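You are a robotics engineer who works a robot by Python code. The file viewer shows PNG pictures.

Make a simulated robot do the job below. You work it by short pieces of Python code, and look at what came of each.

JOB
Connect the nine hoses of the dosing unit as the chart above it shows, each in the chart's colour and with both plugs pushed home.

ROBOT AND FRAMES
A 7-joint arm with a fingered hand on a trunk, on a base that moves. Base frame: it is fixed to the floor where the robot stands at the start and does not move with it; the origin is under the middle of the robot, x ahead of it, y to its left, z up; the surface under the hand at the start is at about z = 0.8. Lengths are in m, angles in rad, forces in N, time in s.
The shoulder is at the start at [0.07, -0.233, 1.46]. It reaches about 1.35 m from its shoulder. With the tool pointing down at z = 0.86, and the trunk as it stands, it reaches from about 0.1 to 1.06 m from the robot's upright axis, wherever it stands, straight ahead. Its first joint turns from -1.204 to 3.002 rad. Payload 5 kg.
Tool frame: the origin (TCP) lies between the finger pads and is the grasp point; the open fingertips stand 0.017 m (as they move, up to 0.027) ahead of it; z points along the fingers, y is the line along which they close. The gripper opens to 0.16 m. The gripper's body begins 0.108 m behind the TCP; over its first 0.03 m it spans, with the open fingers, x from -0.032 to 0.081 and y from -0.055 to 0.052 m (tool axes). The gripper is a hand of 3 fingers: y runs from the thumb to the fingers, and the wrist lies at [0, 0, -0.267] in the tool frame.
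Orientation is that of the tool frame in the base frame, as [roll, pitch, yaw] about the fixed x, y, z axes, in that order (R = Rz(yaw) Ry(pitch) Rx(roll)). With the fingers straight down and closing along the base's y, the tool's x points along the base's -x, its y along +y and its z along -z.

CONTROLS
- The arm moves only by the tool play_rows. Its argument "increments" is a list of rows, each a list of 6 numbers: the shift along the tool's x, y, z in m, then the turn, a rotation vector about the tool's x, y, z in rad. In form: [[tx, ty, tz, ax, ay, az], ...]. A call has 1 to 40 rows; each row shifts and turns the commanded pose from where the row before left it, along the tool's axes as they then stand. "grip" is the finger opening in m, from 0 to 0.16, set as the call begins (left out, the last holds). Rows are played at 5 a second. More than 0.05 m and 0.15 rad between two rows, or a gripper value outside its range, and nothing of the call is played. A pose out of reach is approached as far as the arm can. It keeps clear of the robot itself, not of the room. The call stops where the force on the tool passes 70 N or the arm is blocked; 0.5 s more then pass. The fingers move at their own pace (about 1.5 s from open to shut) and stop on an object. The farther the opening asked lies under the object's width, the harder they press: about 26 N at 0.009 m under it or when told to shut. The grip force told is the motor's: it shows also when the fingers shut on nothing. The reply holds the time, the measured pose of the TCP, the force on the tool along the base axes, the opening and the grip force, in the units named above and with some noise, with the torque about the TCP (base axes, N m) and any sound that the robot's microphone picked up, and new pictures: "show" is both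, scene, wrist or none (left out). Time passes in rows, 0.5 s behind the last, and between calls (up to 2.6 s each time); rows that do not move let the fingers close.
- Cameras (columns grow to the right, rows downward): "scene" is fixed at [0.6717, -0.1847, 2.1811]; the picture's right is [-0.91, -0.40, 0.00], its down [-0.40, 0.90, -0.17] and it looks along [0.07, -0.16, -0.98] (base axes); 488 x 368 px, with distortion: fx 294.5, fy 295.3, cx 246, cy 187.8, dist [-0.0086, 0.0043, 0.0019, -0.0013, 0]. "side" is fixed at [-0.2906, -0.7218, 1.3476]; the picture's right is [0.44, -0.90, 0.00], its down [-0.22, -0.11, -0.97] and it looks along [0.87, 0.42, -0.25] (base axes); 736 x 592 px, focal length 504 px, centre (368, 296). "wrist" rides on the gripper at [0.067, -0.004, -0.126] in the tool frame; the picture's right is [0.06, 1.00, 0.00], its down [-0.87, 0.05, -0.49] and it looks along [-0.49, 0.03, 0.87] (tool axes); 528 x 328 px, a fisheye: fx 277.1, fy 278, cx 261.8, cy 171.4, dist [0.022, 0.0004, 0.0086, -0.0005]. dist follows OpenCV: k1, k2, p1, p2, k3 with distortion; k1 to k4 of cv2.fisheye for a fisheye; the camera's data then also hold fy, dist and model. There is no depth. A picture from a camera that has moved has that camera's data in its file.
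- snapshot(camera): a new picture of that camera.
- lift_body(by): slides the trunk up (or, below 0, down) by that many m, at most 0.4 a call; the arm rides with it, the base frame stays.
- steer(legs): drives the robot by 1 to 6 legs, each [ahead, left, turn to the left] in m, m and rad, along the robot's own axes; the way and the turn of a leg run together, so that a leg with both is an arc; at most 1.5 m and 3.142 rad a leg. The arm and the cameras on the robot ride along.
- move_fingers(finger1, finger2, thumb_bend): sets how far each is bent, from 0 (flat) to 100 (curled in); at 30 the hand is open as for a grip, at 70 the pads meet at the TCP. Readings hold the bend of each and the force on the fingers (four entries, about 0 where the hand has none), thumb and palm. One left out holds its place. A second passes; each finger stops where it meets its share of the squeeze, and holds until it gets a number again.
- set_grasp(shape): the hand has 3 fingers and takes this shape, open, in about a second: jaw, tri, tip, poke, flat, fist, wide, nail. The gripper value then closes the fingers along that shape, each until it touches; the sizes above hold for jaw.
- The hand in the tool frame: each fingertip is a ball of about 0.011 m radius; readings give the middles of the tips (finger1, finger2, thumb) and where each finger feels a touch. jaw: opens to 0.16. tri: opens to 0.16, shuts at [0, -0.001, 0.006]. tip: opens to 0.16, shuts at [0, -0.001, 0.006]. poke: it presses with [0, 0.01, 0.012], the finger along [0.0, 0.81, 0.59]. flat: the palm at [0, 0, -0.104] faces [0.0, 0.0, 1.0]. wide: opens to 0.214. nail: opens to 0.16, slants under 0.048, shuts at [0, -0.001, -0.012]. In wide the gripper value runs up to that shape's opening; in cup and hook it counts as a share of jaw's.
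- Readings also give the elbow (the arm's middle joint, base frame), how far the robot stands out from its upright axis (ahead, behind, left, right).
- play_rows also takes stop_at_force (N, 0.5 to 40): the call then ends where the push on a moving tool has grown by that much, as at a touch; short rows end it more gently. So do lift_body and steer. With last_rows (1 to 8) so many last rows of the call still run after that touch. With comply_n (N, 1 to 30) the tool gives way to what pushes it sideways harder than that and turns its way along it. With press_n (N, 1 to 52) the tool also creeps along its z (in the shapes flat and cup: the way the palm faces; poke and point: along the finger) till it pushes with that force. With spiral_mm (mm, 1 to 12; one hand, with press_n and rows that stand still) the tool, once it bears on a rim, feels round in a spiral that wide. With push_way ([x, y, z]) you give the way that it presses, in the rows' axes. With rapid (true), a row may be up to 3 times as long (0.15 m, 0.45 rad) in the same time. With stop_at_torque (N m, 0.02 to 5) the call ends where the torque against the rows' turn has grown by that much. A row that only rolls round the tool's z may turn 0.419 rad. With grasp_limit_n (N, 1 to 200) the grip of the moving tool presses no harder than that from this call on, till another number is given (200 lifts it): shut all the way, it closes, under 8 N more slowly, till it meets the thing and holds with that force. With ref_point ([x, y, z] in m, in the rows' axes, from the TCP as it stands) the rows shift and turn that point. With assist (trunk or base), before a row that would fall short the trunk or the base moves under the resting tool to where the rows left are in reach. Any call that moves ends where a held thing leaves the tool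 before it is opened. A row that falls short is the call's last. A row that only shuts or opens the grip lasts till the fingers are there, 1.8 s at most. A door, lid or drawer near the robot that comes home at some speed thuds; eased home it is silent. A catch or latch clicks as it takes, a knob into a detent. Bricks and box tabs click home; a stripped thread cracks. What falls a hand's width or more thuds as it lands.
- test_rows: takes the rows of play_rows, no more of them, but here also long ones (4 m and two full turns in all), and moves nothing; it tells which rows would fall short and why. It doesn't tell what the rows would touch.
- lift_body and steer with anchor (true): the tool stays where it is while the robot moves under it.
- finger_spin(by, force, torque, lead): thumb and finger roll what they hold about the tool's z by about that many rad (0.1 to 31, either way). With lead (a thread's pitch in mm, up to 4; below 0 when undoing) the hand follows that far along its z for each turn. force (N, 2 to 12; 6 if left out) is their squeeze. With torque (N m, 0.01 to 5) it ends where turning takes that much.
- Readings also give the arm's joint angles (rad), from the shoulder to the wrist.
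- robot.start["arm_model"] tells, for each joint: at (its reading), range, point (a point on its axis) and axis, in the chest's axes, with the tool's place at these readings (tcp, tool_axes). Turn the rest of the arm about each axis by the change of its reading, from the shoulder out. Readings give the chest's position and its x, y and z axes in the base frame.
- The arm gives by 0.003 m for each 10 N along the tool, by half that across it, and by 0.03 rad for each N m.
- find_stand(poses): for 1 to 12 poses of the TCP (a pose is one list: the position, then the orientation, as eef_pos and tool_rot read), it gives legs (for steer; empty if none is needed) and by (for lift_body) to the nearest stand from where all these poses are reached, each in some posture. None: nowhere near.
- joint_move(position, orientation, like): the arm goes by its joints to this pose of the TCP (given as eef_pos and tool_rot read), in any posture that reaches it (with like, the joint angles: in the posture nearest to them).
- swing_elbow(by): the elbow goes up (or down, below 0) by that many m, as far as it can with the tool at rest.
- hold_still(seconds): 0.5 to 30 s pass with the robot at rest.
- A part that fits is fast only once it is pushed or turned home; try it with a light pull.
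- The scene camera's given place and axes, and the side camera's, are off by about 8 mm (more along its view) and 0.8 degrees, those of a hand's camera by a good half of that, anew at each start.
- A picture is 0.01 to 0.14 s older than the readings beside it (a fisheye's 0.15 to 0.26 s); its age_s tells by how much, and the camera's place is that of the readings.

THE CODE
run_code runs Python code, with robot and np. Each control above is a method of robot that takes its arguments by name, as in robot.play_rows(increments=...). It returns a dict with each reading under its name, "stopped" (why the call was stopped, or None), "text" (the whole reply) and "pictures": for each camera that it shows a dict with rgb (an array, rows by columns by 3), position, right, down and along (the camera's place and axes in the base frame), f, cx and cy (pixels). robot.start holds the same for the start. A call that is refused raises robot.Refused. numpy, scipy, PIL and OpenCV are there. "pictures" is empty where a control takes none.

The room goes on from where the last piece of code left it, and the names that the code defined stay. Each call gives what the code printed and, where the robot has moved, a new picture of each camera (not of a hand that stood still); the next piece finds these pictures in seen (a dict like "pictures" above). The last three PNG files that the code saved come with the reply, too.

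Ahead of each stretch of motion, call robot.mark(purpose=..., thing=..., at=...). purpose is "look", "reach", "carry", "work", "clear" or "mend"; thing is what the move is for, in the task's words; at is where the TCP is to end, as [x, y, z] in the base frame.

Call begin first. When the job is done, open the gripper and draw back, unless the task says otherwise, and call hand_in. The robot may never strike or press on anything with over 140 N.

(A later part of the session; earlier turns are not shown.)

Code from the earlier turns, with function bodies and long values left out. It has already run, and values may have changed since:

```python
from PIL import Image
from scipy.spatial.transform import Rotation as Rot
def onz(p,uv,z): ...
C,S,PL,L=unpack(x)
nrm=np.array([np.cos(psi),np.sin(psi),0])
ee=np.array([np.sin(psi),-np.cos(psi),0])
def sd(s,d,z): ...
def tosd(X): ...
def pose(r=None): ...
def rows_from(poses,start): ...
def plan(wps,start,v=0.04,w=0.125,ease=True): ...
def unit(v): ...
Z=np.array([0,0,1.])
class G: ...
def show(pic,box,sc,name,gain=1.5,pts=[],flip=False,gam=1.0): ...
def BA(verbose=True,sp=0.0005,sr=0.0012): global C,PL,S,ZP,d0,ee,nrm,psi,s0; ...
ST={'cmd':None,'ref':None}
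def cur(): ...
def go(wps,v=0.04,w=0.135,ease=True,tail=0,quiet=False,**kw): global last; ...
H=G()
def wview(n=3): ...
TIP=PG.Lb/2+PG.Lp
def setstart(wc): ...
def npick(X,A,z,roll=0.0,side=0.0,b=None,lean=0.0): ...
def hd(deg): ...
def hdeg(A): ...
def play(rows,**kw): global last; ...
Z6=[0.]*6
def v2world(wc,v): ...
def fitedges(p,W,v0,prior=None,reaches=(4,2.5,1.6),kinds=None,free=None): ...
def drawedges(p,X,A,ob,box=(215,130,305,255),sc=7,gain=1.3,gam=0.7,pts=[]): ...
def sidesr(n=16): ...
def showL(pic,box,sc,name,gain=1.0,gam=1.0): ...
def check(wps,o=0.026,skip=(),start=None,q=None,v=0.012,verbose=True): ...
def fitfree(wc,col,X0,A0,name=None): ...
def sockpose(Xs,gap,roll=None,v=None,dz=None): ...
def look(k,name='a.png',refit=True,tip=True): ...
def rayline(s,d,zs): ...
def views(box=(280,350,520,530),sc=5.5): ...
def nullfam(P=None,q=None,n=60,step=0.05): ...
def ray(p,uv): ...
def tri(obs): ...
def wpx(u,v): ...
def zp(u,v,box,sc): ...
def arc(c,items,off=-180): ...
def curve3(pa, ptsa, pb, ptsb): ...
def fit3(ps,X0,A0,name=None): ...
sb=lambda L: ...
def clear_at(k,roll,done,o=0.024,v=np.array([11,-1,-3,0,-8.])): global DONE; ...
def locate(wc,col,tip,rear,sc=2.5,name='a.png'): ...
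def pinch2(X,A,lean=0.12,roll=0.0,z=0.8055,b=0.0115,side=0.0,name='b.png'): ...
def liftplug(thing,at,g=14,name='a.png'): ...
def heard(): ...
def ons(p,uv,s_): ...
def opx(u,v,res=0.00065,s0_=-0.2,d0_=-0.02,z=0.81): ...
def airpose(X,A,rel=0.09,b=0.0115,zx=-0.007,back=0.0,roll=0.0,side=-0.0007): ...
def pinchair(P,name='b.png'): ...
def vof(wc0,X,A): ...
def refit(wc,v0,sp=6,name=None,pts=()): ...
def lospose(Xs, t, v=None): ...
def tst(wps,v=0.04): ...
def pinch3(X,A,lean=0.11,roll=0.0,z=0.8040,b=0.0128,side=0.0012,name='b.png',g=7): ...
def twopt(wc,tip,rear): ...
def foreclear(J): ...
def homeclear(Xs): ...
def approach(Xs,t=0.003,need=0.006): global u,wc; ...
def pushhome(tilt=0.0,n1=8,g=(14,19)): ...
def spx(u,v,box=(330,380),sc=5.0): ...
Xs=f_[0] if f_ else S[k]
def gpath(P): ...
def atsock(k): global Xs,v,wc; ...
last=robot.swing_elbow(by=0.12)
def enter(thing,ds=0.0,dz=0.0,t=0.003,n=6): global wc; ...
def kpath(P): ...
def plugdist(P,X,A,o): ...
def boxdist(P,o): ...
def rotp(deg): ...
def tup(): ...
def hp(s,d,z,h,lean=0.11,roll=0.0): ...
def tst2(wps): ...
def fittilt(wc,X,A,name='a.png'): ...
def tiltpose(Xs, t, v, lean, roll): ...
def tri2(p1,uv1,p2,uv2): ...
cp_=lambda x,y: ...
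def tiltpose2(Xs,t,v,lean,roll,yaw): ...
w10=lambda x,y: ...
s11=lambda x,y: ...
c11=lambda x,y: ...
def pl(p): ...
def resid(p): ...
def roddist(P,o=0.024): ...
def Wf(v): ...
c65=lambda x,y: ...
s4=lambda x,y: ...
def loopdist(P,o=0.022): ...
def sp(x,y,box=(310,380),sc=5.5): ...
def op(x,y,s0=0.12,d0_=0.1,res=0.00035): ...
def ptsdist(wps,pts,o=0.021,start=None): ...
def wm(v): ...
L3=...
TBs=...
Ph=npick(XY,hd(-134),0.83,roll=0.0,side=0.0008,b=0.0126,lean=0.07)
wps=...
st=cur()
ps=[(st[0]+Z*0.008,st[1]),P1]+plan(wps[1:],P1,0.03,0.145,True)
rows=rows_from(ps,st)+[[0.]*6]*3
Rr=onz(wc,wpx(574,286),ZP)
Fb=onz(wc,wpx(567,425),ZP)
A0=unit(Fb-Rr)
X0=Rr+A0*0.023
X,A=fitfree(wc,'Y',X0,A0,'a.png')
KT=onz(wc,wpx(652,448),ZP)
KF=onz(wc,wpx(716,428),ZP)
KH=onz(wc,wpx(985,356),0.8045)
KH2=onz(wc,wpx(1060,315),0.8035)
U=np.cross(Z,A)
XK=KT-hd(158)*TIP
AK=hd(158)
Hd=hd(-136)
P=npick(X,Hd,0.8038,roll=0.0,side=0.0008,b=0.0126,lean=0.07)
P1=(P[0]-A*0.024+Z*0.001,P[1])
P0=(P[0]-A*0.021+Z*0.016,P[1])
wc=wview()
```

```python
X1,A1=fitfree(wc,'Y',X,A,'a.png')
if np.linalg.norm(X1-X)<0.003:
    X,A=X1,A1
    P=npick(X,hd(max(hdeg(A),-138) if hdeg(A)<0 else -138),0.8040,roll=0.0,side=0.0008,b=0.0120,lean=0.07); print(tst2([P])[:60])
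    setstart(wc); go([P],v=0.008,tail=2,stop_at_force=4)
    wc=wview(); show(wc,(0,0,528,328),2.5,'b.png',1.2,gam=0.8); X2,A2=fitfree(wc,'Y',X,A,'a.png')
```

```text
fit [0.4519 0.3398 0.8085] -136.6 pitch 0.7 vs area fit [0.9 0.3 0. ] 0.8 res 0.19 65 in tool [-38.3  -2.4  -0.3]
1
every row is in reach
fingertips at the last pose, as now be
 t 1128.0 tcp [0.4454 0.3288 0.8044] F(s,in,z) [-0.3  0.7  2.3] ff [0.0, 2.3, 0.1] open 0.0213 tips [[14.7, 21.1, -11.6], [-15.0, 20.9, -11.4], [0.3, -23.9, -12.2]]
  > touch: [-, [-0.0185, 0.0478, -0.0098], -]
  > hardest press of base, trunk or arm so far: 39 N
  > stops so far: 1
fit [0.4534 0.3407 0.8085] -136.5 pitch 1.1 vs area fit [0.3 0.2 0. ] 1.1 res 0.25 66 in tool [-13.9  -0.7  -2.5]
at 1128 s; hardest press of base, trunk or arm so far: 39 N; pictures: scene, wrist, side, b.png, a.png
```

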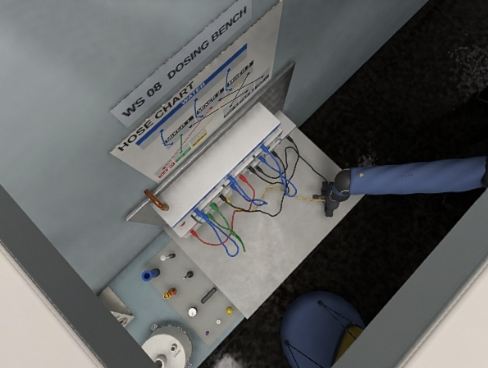

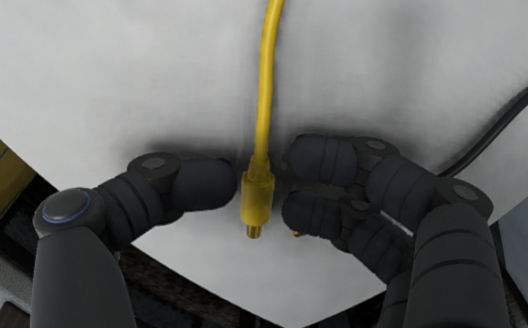

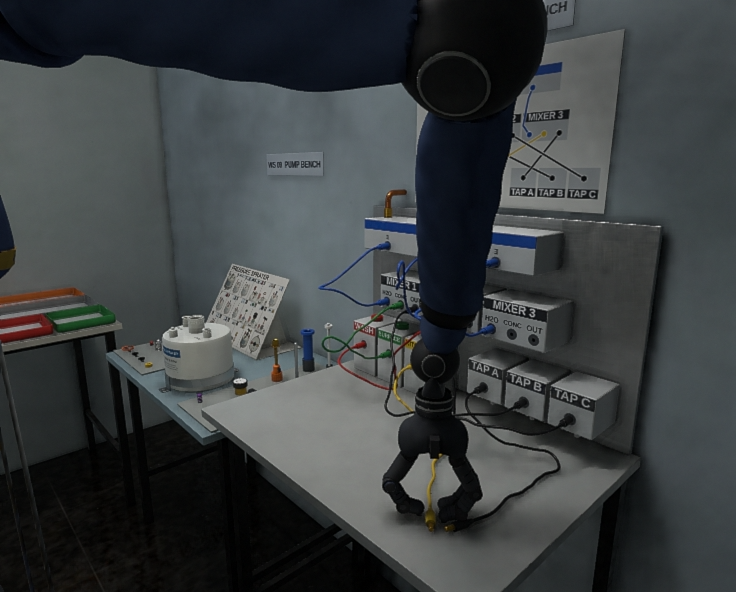

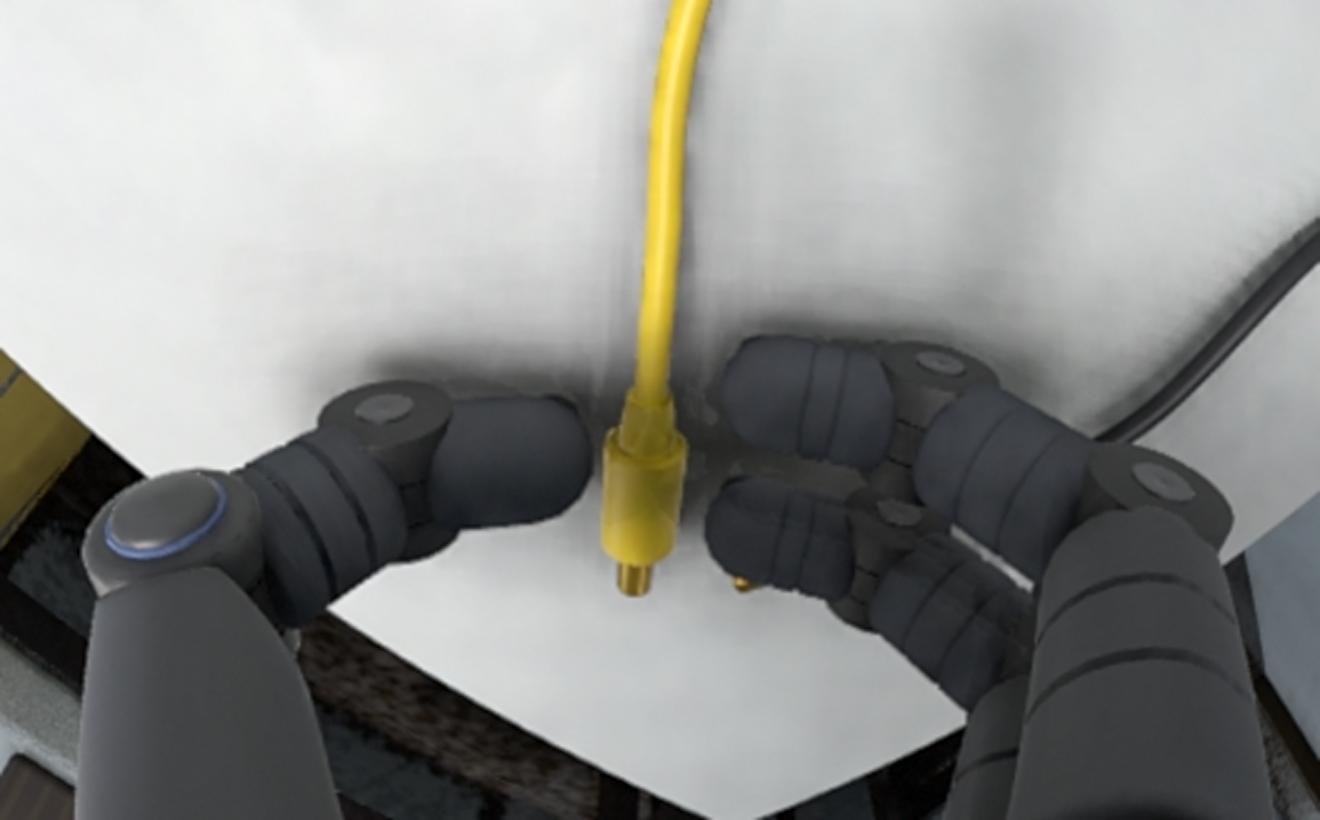

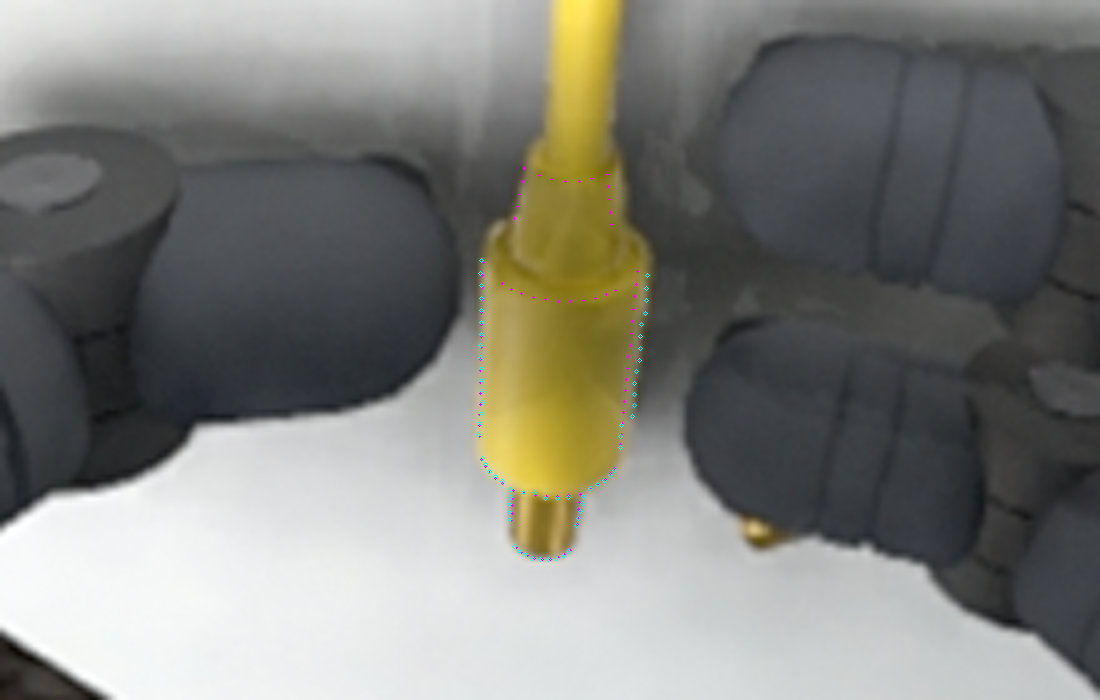

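```python
p,R=pose(); Ah=unit(np.r_[A[:2],0]); R2=Rot.from_rotvec(Ah*0.06).as_matrix()@R
P=(p+Ah*0.0013-Z*0.0022,R2); ST['cmd']=None
robot.mark(purpose='reach',thing='yellow hose plug',at=[float(v) for v in P[0]])
go([P],v=0.008,w=0.03,tail=2)
wc=wview(); X2,A2=fitfree(wc,'Y',X2,A2,'a.png'); print(last['joint angles'])
```

```text
t 1129.3 tcp [0.446  0.3311 0.799 ] F(s,in,z) [-0.6  0.5  1.4] ff [0.0, 0.8, 0.0] open 0.0219 tips [[14.7, 21.1, -11.6], [-15.0, 22.1, -12.1], [0.3, -23.9, -12.2]]
  > touch: [-, [-0.0188, 0.0475, -0.0089], -]
  > hardest press of base, trunk or arm so far: 39 N
  > stops so far: 1
fit [0.4524 0.3399 0.8085] -136.9 pitch 0.9 vs area fit [0. 0. 0.] 1.2 res 0.4 66 in tool [-10.4  -0.   -6.7]
[0.836, 1.395, -1.599, 1.73, -0.904, -0.304, 3.026]
at 1129 s; hardest press of base, trunk or arm so far: 39 N; pictures: scene, wrist, side, a.png
```

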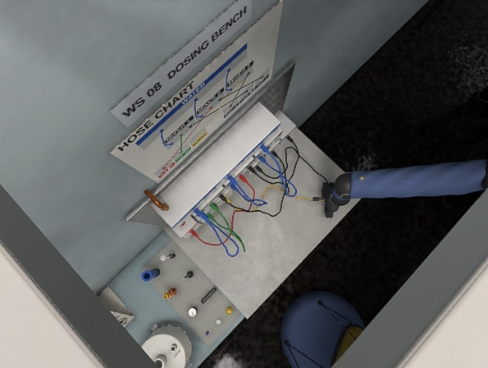

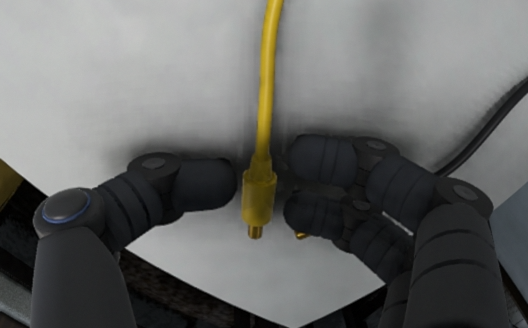

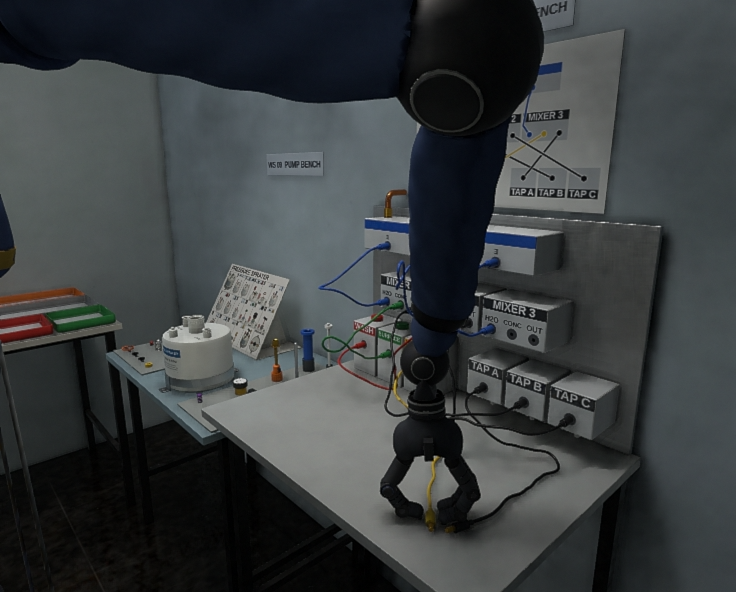

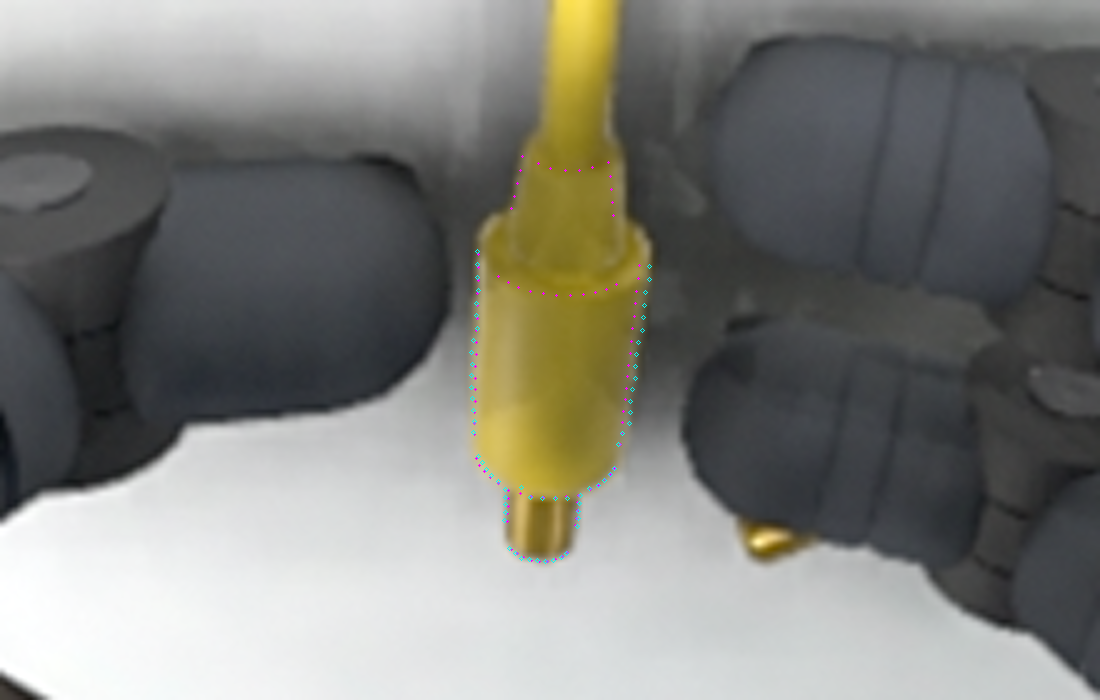

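```python
play([Z6]*5,grip=0.0,grasp_limit_n=7)
if (np.array(last['finger forces'])>1.0).sum()<3: play([Z6]*3)
wc=wview(); vv=refit(wc,np.array([12.0,0,-5,3,-3.]),name='a.png'); show(wc,(0,0,528,328),2.5,'b.png',1.2,gam=0.8)
```

```text
t 1130.9 tcp [0.4459 0.3312 0.7991] F(s,in,z) [-0.2 -0.   0.8] ff [1.7, 2.4, 5.1] open 0.0076 tips [[15.4, 9.3, -10.9], [-15.4, 14.9, -11.1], [-0.2, -18.1, -13.3]]
  > touch: [[0.0118, 0.002, -0.0081], [-0.0156, 0.0072, -0.0084], [-0.0004, -0.0095, -0.0083]]
  > hardest press of base, trunk or arm so far: 39 N
  > stops so far: 1
refit [12.   0.6 -5.8  2.6 -4. ] score 50.5 {0: (13, -0.12), 1: (7, -0.32), 2: (5, 0.18), 3: (7, -0.17), 4: (10, -0.01), 5: (9, 0.0)}
at 1131 s; hardest press of base, trunk or arm so far: 39 N; pictures: scene, wrist, side, a.png, b.png
```

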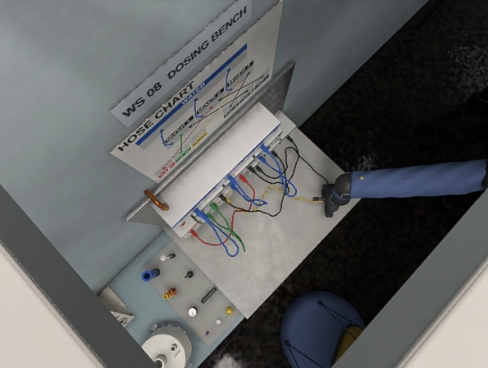

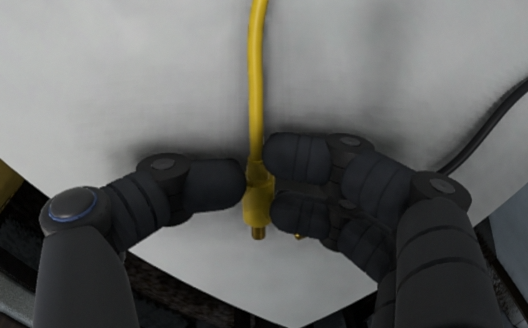

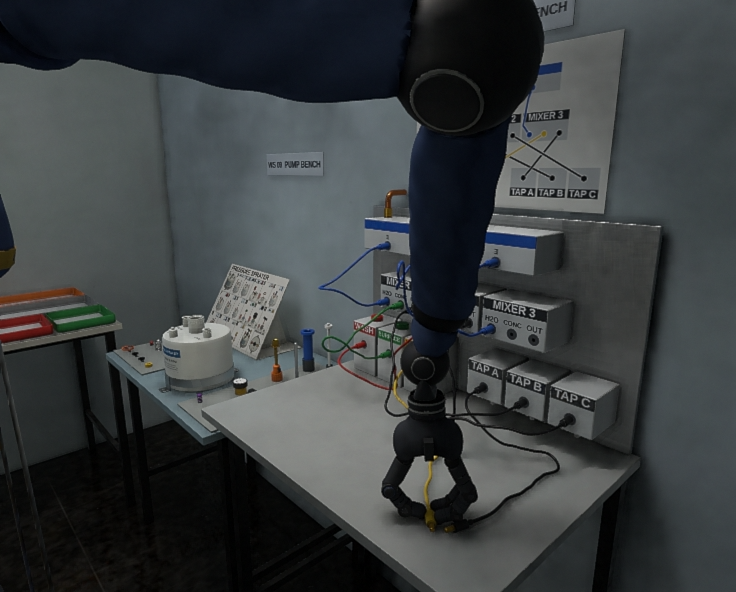

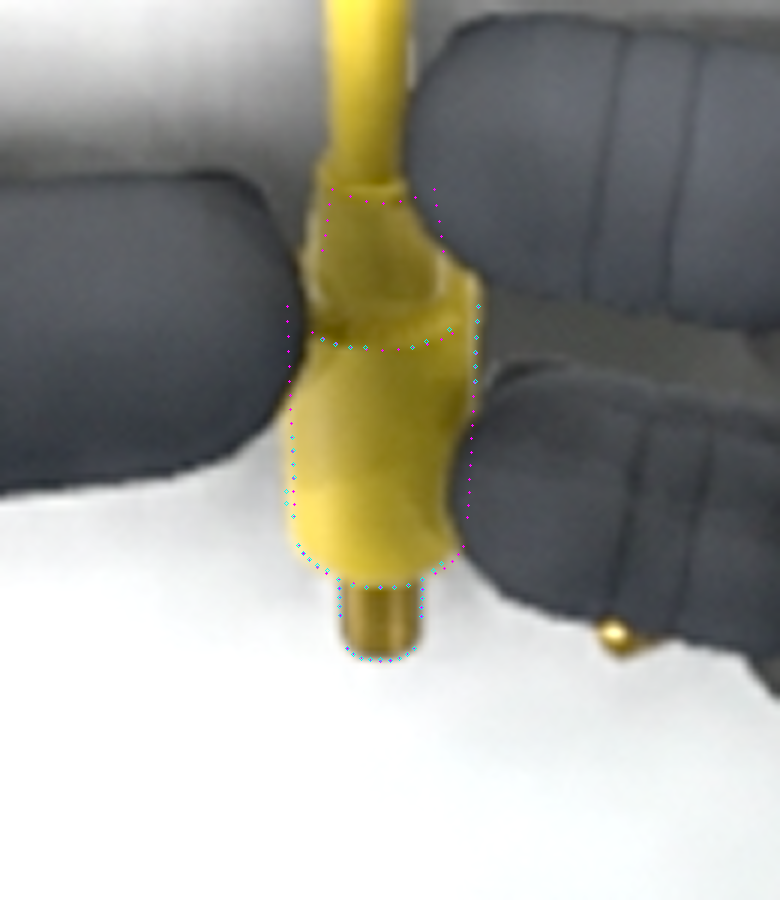

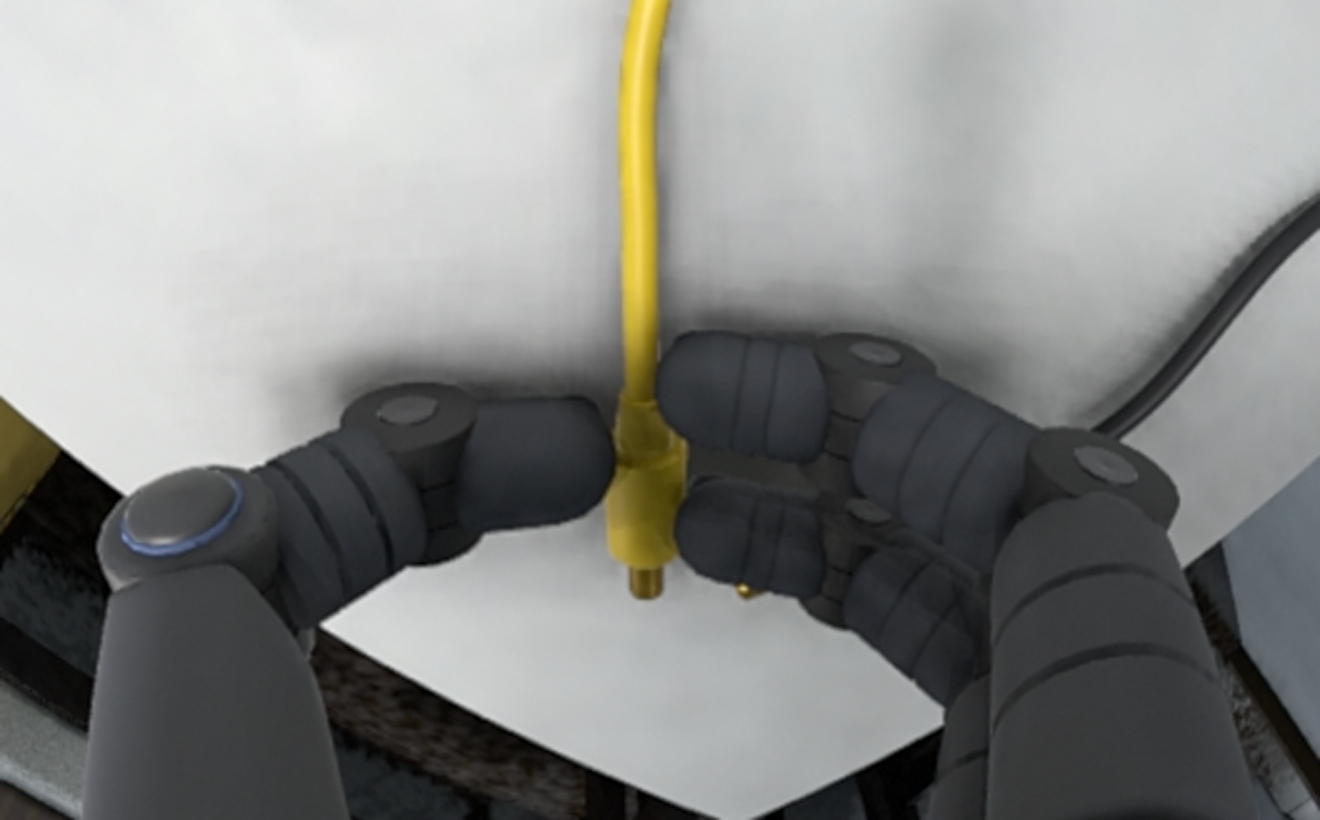

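```python
H.v=vv; k='M3C'; H.roll=0.25; H.dz=0
wps=[hp(0.444,0.329,0.825,-134,0.08,0.05),hp(0.442,0.31,0.89,-110,0.14,0.03),hp(0.44,0.265,0.96,-65,0.2,0.06),hp(0.43,0.195,1.005,-22,0.22,0.15),hp(0.405,0.125,1.02,-3,0.2,0.24)]
Pe=sockpose(S[k]-Z*0.003,0.025)
print(tst2(wps+[Pe])); check(wps+[Pe,sockpose(S[k],-0.0142)],0.008); print(ptsdist(wps+[Pe],L3+[sd(0.322,0.07,1.022)]+TBs[3:],0.008))
```

```text
14
every row is in reach
fingertips at the last pose, as now bent (base frame): [[0.662, -0.509, 1.031], [0.691, -0.518, 1.036], [0.664, -0.541, 1.027]]
40 steps; {'mixers': (-4, 'frontf', 39), 'water': (3, 'palm-135', 39), 'M3H': (3, 'frontf', 37), 'W3': (25, 'palm-135', 39), 'table': (10, 'thumb', 0)} q end [ 1.22  1.23 -1.43  1.27 -1.16  0.13  0.45] min margin j7 -0.01 j5 [0.445 0.066 1.369]
[64, 73, 35, 27, 7, 50, 34, 35, 12, 121, 131, 132]
at 1131 s; hardest press of base, trunk or arm so far: 39 N; pictures: scene, wrist, side
```

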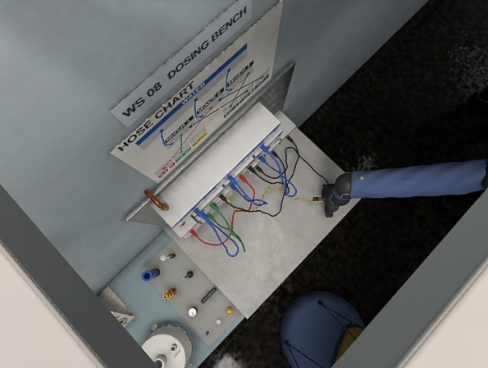

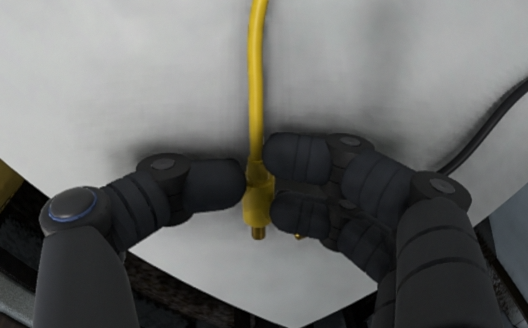

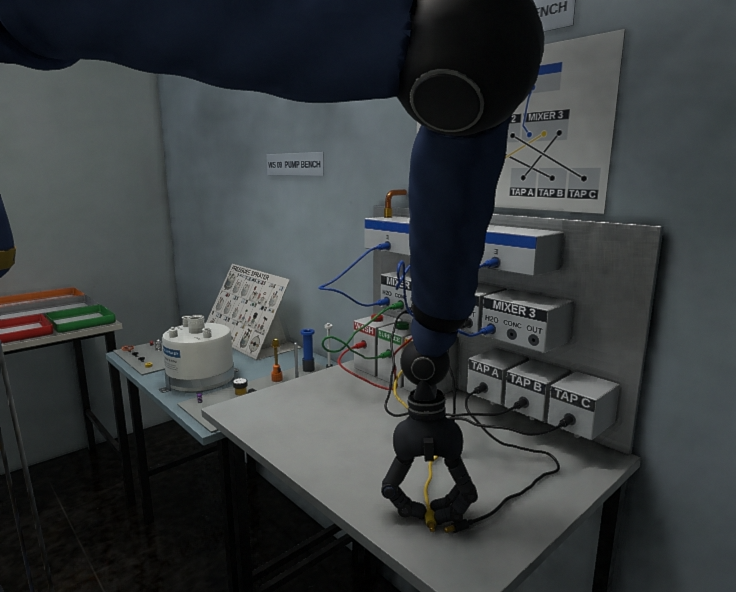

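```python
robot.mark(purpose='carry',thing='yellow hose plug to MIXER 3 CONC',at=[float(v) for v in Pe[0]])
go(wps,v=0.018,w=0.09,tail=3,grip=0.0,grasp_limit_n=13)
wc=views(box=(330,220,630,560),sc=3.4); vv=refit(wc,H.v)
```

```text
t 1137.8 tcp [0.4053 0.1245 1.0232] F(s,in,z) [-0.1  0.1 -0.1] ff [1.4, 2.0, 4.8] open 0.0068 tips [[14.9, 10.6, -10.7], [-15.4, 14.9, -11.1], [0.3, -17.4, -13.8]]
  > touch: [[0.011, 0.0033, -0.0093], [-0.0146, 0.0057, -0.0091], [0.0005, -0.0092, -0.0089]]
  > hardest press of base, trunk or arm so far: 39 N
  > stops so far: 1
refit [12.   0.2 -5.6 -0.  -3. ] score 43.9 {0: (9, -0.33), 1: (8, -0.21), 2: (5, 0.19), 3: (7, 0.08), 4: (10, -0.04), 5: (9, 0.14)}
at 1138 s; hardest press of base, trunk or arm so far: 39 N; pictures: scene, wrist, side, a.png, b.png, c.png
```

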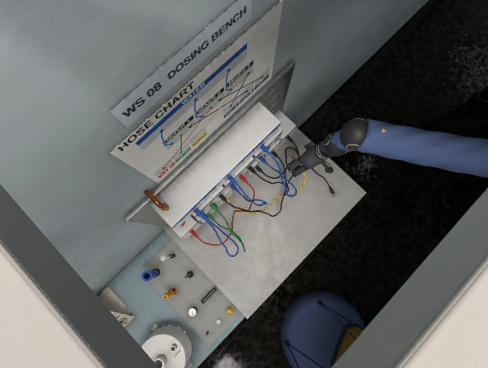

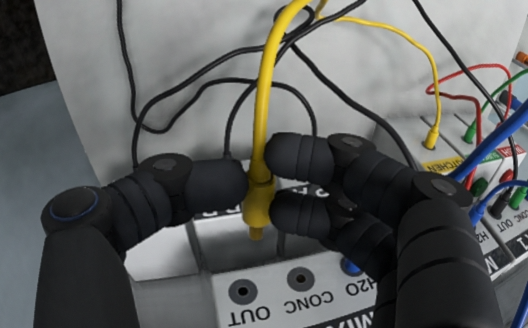

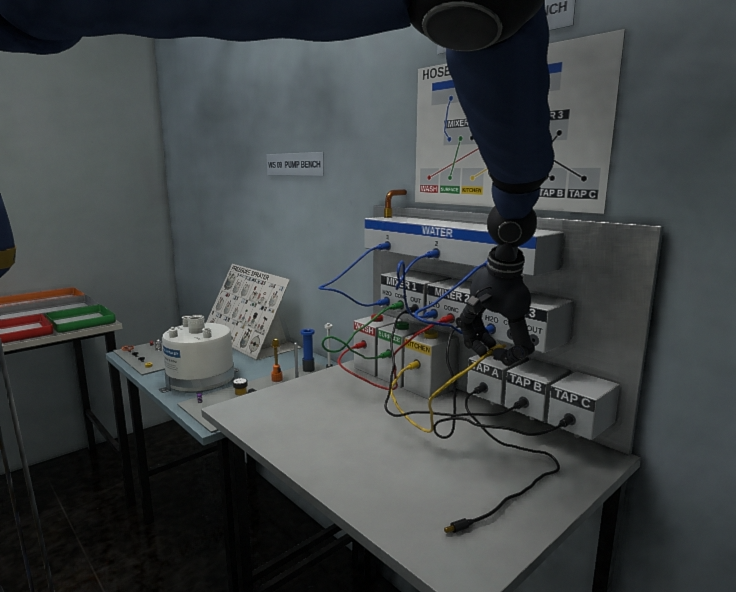

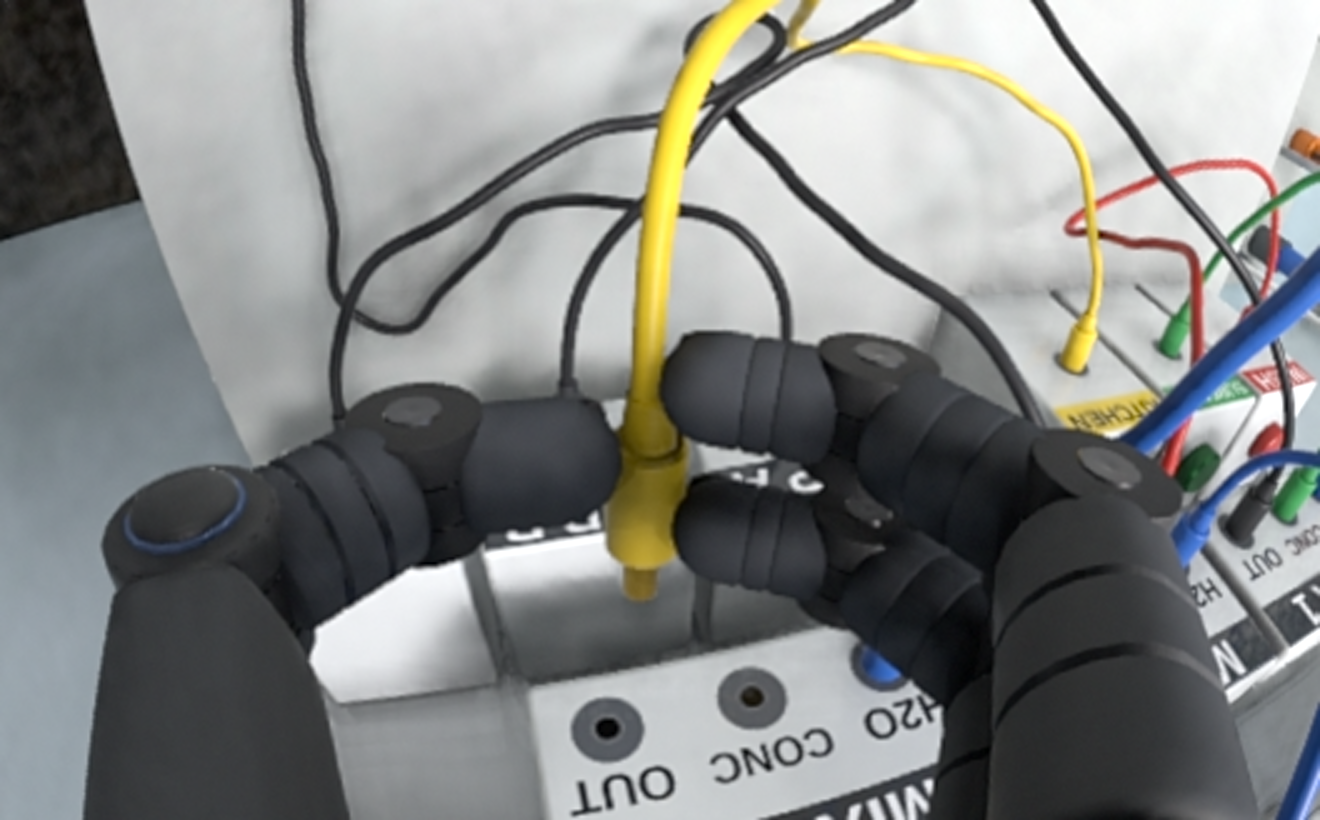

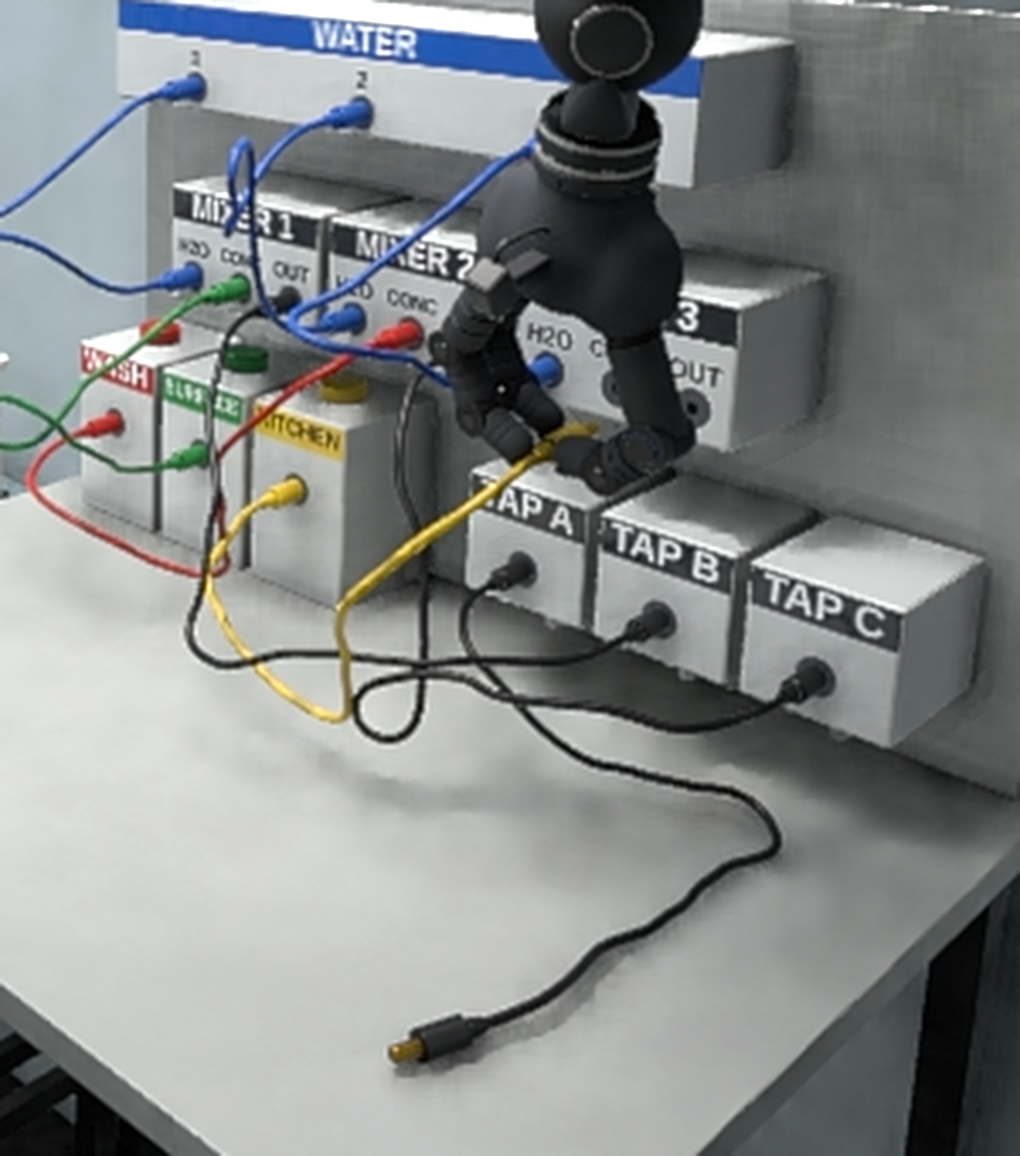

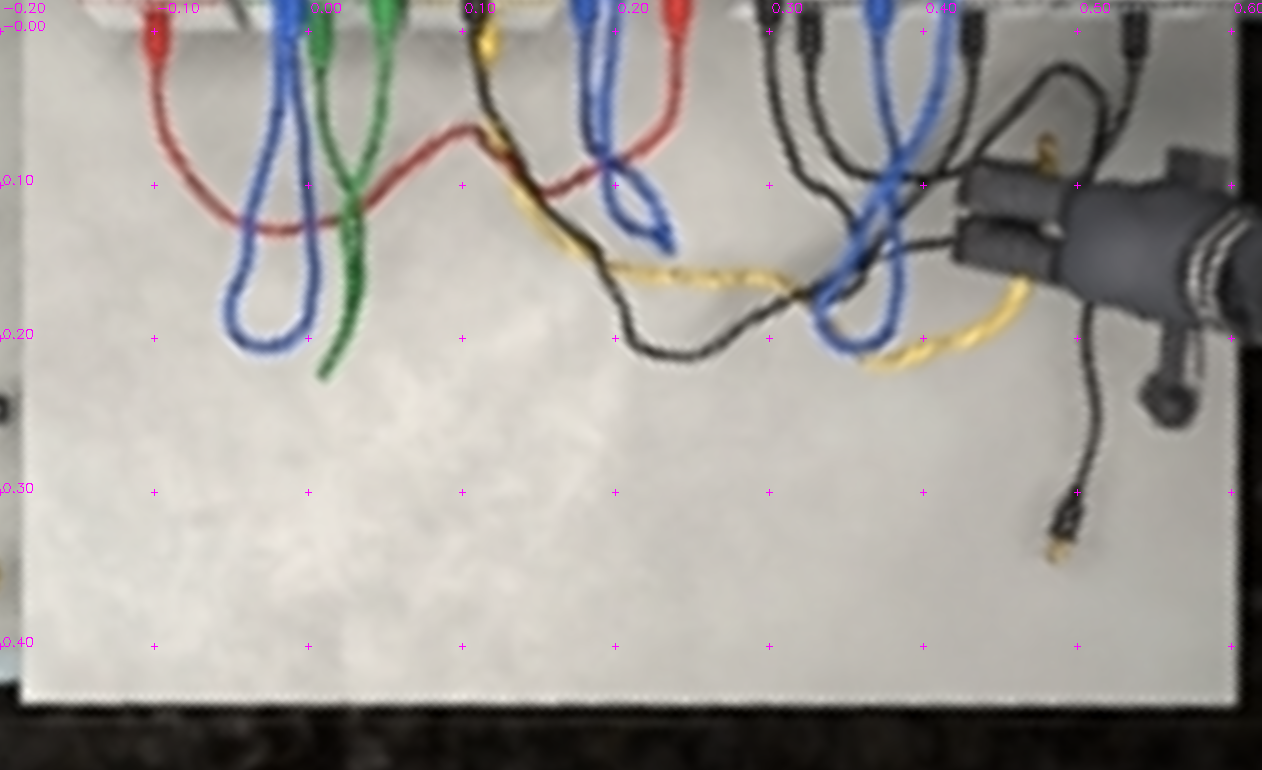

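```python
H.v=vv; Pe=sockpose(S[k]-Z*0.003,0.025)
go([hp(0.385,0.09,1.02,-1,0.15,0.25),Pe],v=0.014,w=0.06,tail=4,grip=0.0,grasp_limit_n=14)
atsock(k)
sv=sidesr(6); showL(sv,(330,220,630,560),3.4,'b.png',1.5,0.85)
```

```text
t 1140.7 tcp [0.3688 0.063  1.0145] F(s,in,z) [-0.2 -0.1  0. ] ff [2.4, 2.6, 5.6] open 0.0055 tips [[14.9, 10.1, -11.0], [-14.9, 13.6, -11.5], [0.6, -16.4, -12.3]]
  > touch: [[0.0091, 0.0028, -0.0015], [-0.0167, 0.0069, -0.0038], [-0.0017, -0.0091, -0.0031]]
  > hardest press of base, trunk or arm so far: 39 N
  > stops so far: 1
ring (array([ 0.2, -0. ,  0.5]), array([12.07, 72.  ,  0.04]))
refit [12.   0.6 -2.  -1.9  9.5] score 25.7 {0: (9, 0.13), 1: (6, -0.11), 2: (5, -0.1), 3: (5, 0.02), 4: (10, 0.17), 5: (8, 0.7)}
home clear 0.081 elbow [0.189, -0.5705, 1.4757] q [1.161, 1.307, -1.401, 1.41, -1.124, 0.101, 0.461]
at 1141 s; hardest press of base, trunk or arm so far: 39 N; pictures: scene, wrist, side, a.png, b.png
```

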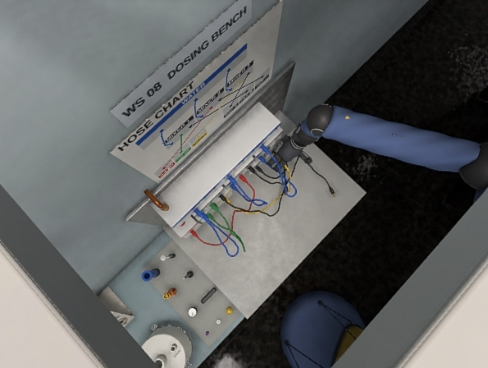

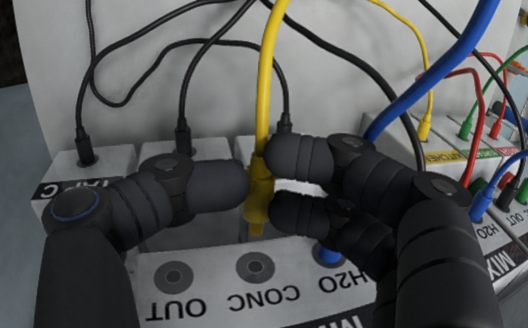

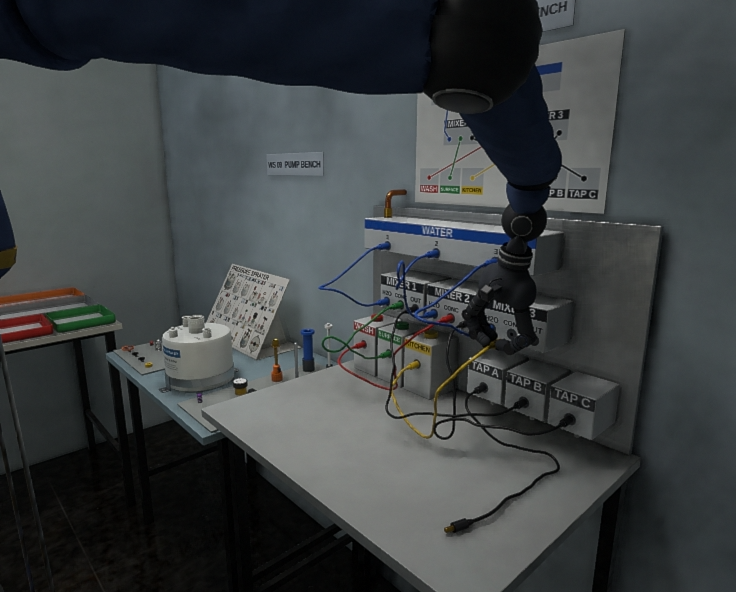

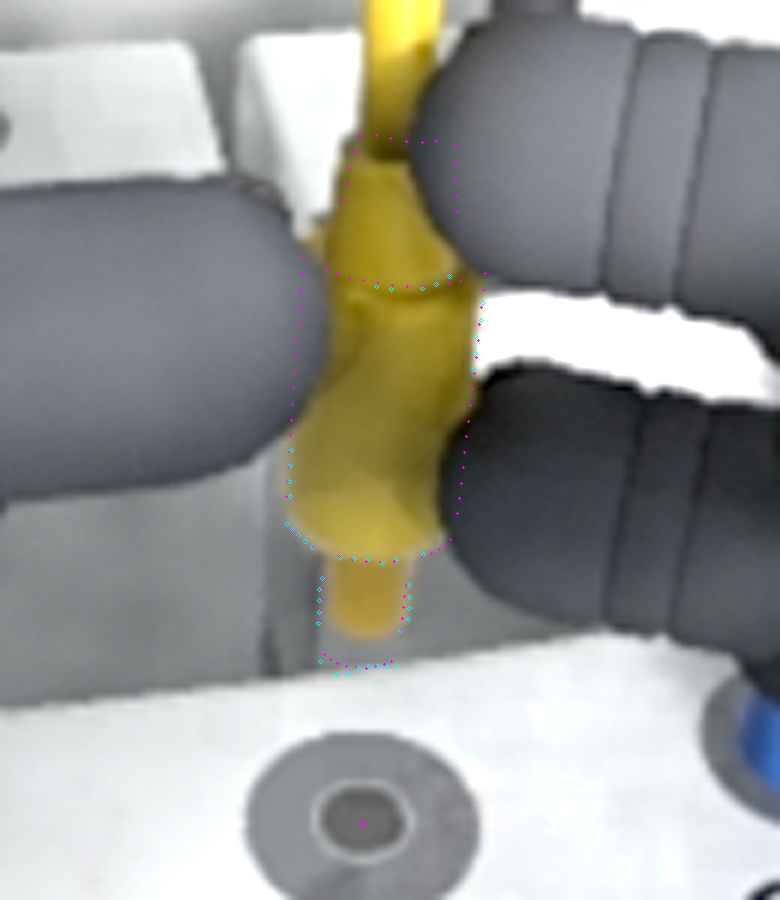

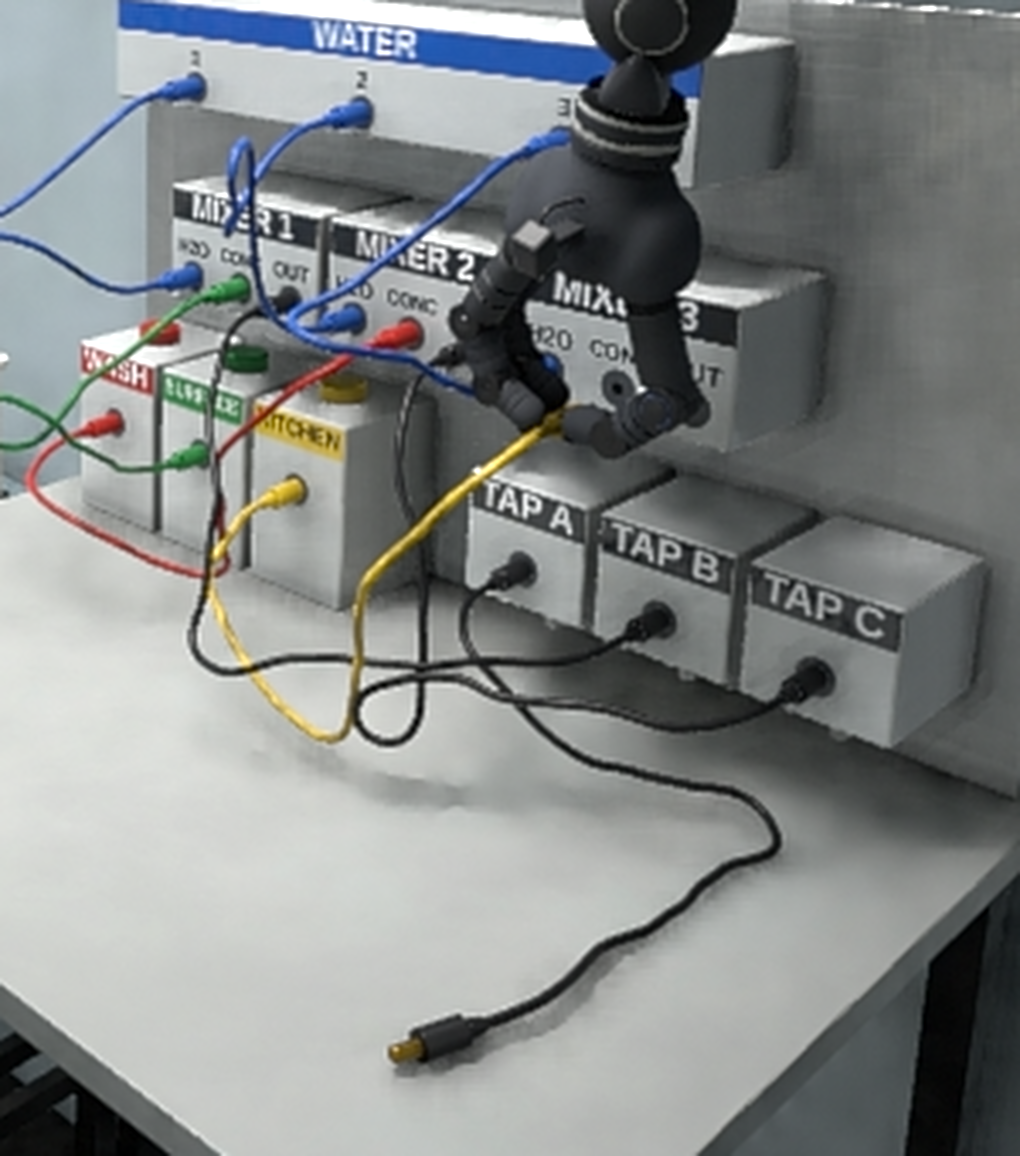

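```python
for u0 in ([12,0.6,-1.5,-2,-1],[12,0.6,-2,-2,1],[11,0.6,-3,-2,0],[12,0.6,-1,-2,-3]):
    v_,ob,r=fitedges(wc,lambda v:v2world(wc,v),np.array(u0,float),kinds=(0,1,2,3,4,5),free=[1,2,3,4],reaches=(1.8,1.2))
    K=np.array([o[4] for o in ob]); print(v_.round(1),len(ob),r.std().round(2),{int(k_):(int((K==k_).sum()),round(float(r[K==k_].mean()),2)) for k_ in set(K)})
v_,ob,r=fitedges(wc,lambda v:v2world(wc,v),np.array([12,0.6,-1.5,-2,-1.]),kinds=(0,1,2,3,4,5),free=[1,2,3,4],reaches=(1.8,1.2))
Image.fromarray(drawedges(wc,*v2world(wc,v_),ob,box=(195,130,325,280),sc=6,gain=1.6,pts=[Xs])).save('a.png')
```

```text
[12.   0.6 -1.  -1.8  0.3] 47 0.65 {0: (9, 0.1), 1: (6, -0.18), 2: (5, 1.57), 3: (8, 0.2), 4: (10, -0.16), 5: (9, -0.17)}
[12.   0.4 -2.2 -1.8  3.5] 39 0.43 {0: (9, 0.31), 1: (6, 0.04), 2: (5, -0.16), 3: (8, 0.3), 4: (10, -0.09), 5: (1, 0.91)}
[11.   0.5 -2.5 -1.5 -0.5] 46 0.69 {0: (9, 0.25), 1: (6, 0.82), 2: (5, 1.14), 3: (7, -0.14), 4: (10, -0.14), 5: (9, -0.36)}
[12.   0.6 -1.  -1.8  0.4] 45 0.55 {0: (9, 0.12), 1: (6, -0.16), 2: (3, 1.34), 3: (8, 0.23), 4: (10, -0.15), 5: (9, -0.18)}
at 1141 s; hardest press of base, trunk or arm so far: 39 N; pictures: a.png
```

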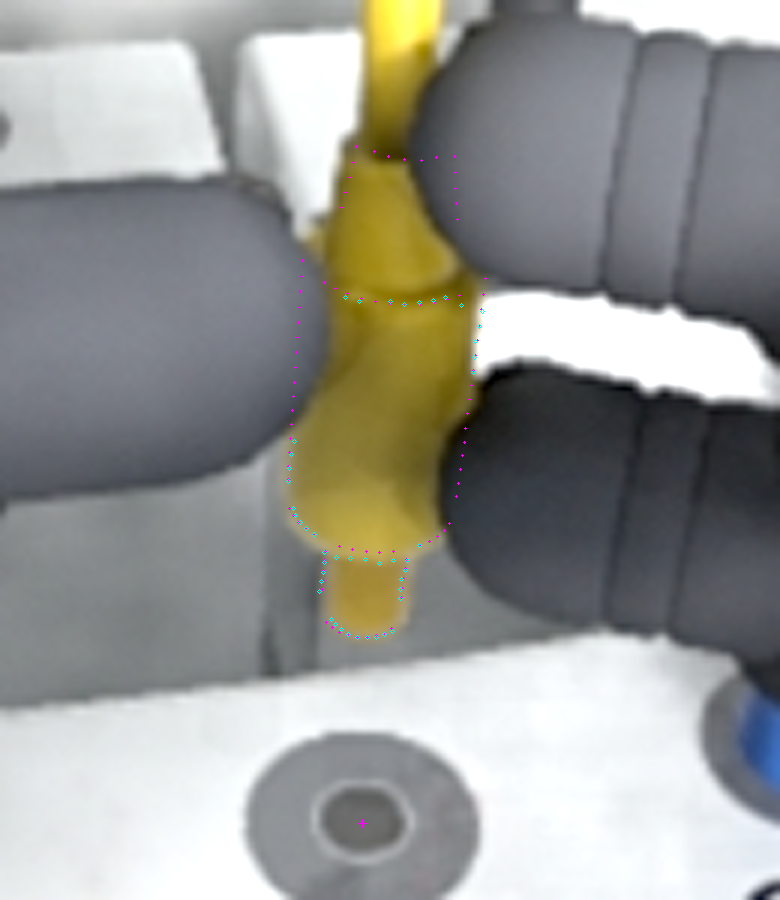

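```python
H.v=np.array([11.6,0.55,-1.7,-1.7,0.0])
Phm,_=tiltpose2(Xs+nrm*0.0142,0.0,H.v,0.095,0.25,-1.0); print(boxdist(Phm,0.008))
setstart(wc); P,u=tiltpose2(Xs,0.003,H.v,0.085,0.25,-1.0); go([P],v=0.010,w=0.06,tail=3)
wc=wview(); show(wc,(195,130,325,280),6,'a.png',1.6,gam=0.7,pts=[Xs]); Xp,Ap=v2world(wc,H.v); print('tip-ring',((tosd(Xp+Ap*TIP)-tosd(Xs))*1000).round(1),'dir',np.degrees([Ap@ee,Ap[2]]).round(1))
```

```text
{'mixers': (-2, 'frontf'), 'water': (2, 'palm-150'), 'M3H': (8, 'frontf'), 'table': (np.float64(214.5), 'thumb')}
 t 1142.2 tcp [0.3697 0.0401 1.0234] F(s,in,z) [-0.1 -0.3 -0.4] ff [3.3, 4.0, 8.2] open 0.0049 tips [[14.9, 10.1, -11.0], [-14.9, 13.6, -11.5], [0.6, -16.4, -12.3]]
  > touch: [[0.0094, 0.0024, -0.0021], [-0.0159, 0.0064, -0.0027], [-0.0017, -0.008, -0.0032]]
  > hardest press of base, trunk or arm so far: 39 N
  > stops so far: 1
tip-ring [-0.3  2.4  0.4] dir [2.1 4.4]
at 1143 s; hardest press of base, trunk or arm so far: 39 N; pictures: scene, wrist, side, a.png
```

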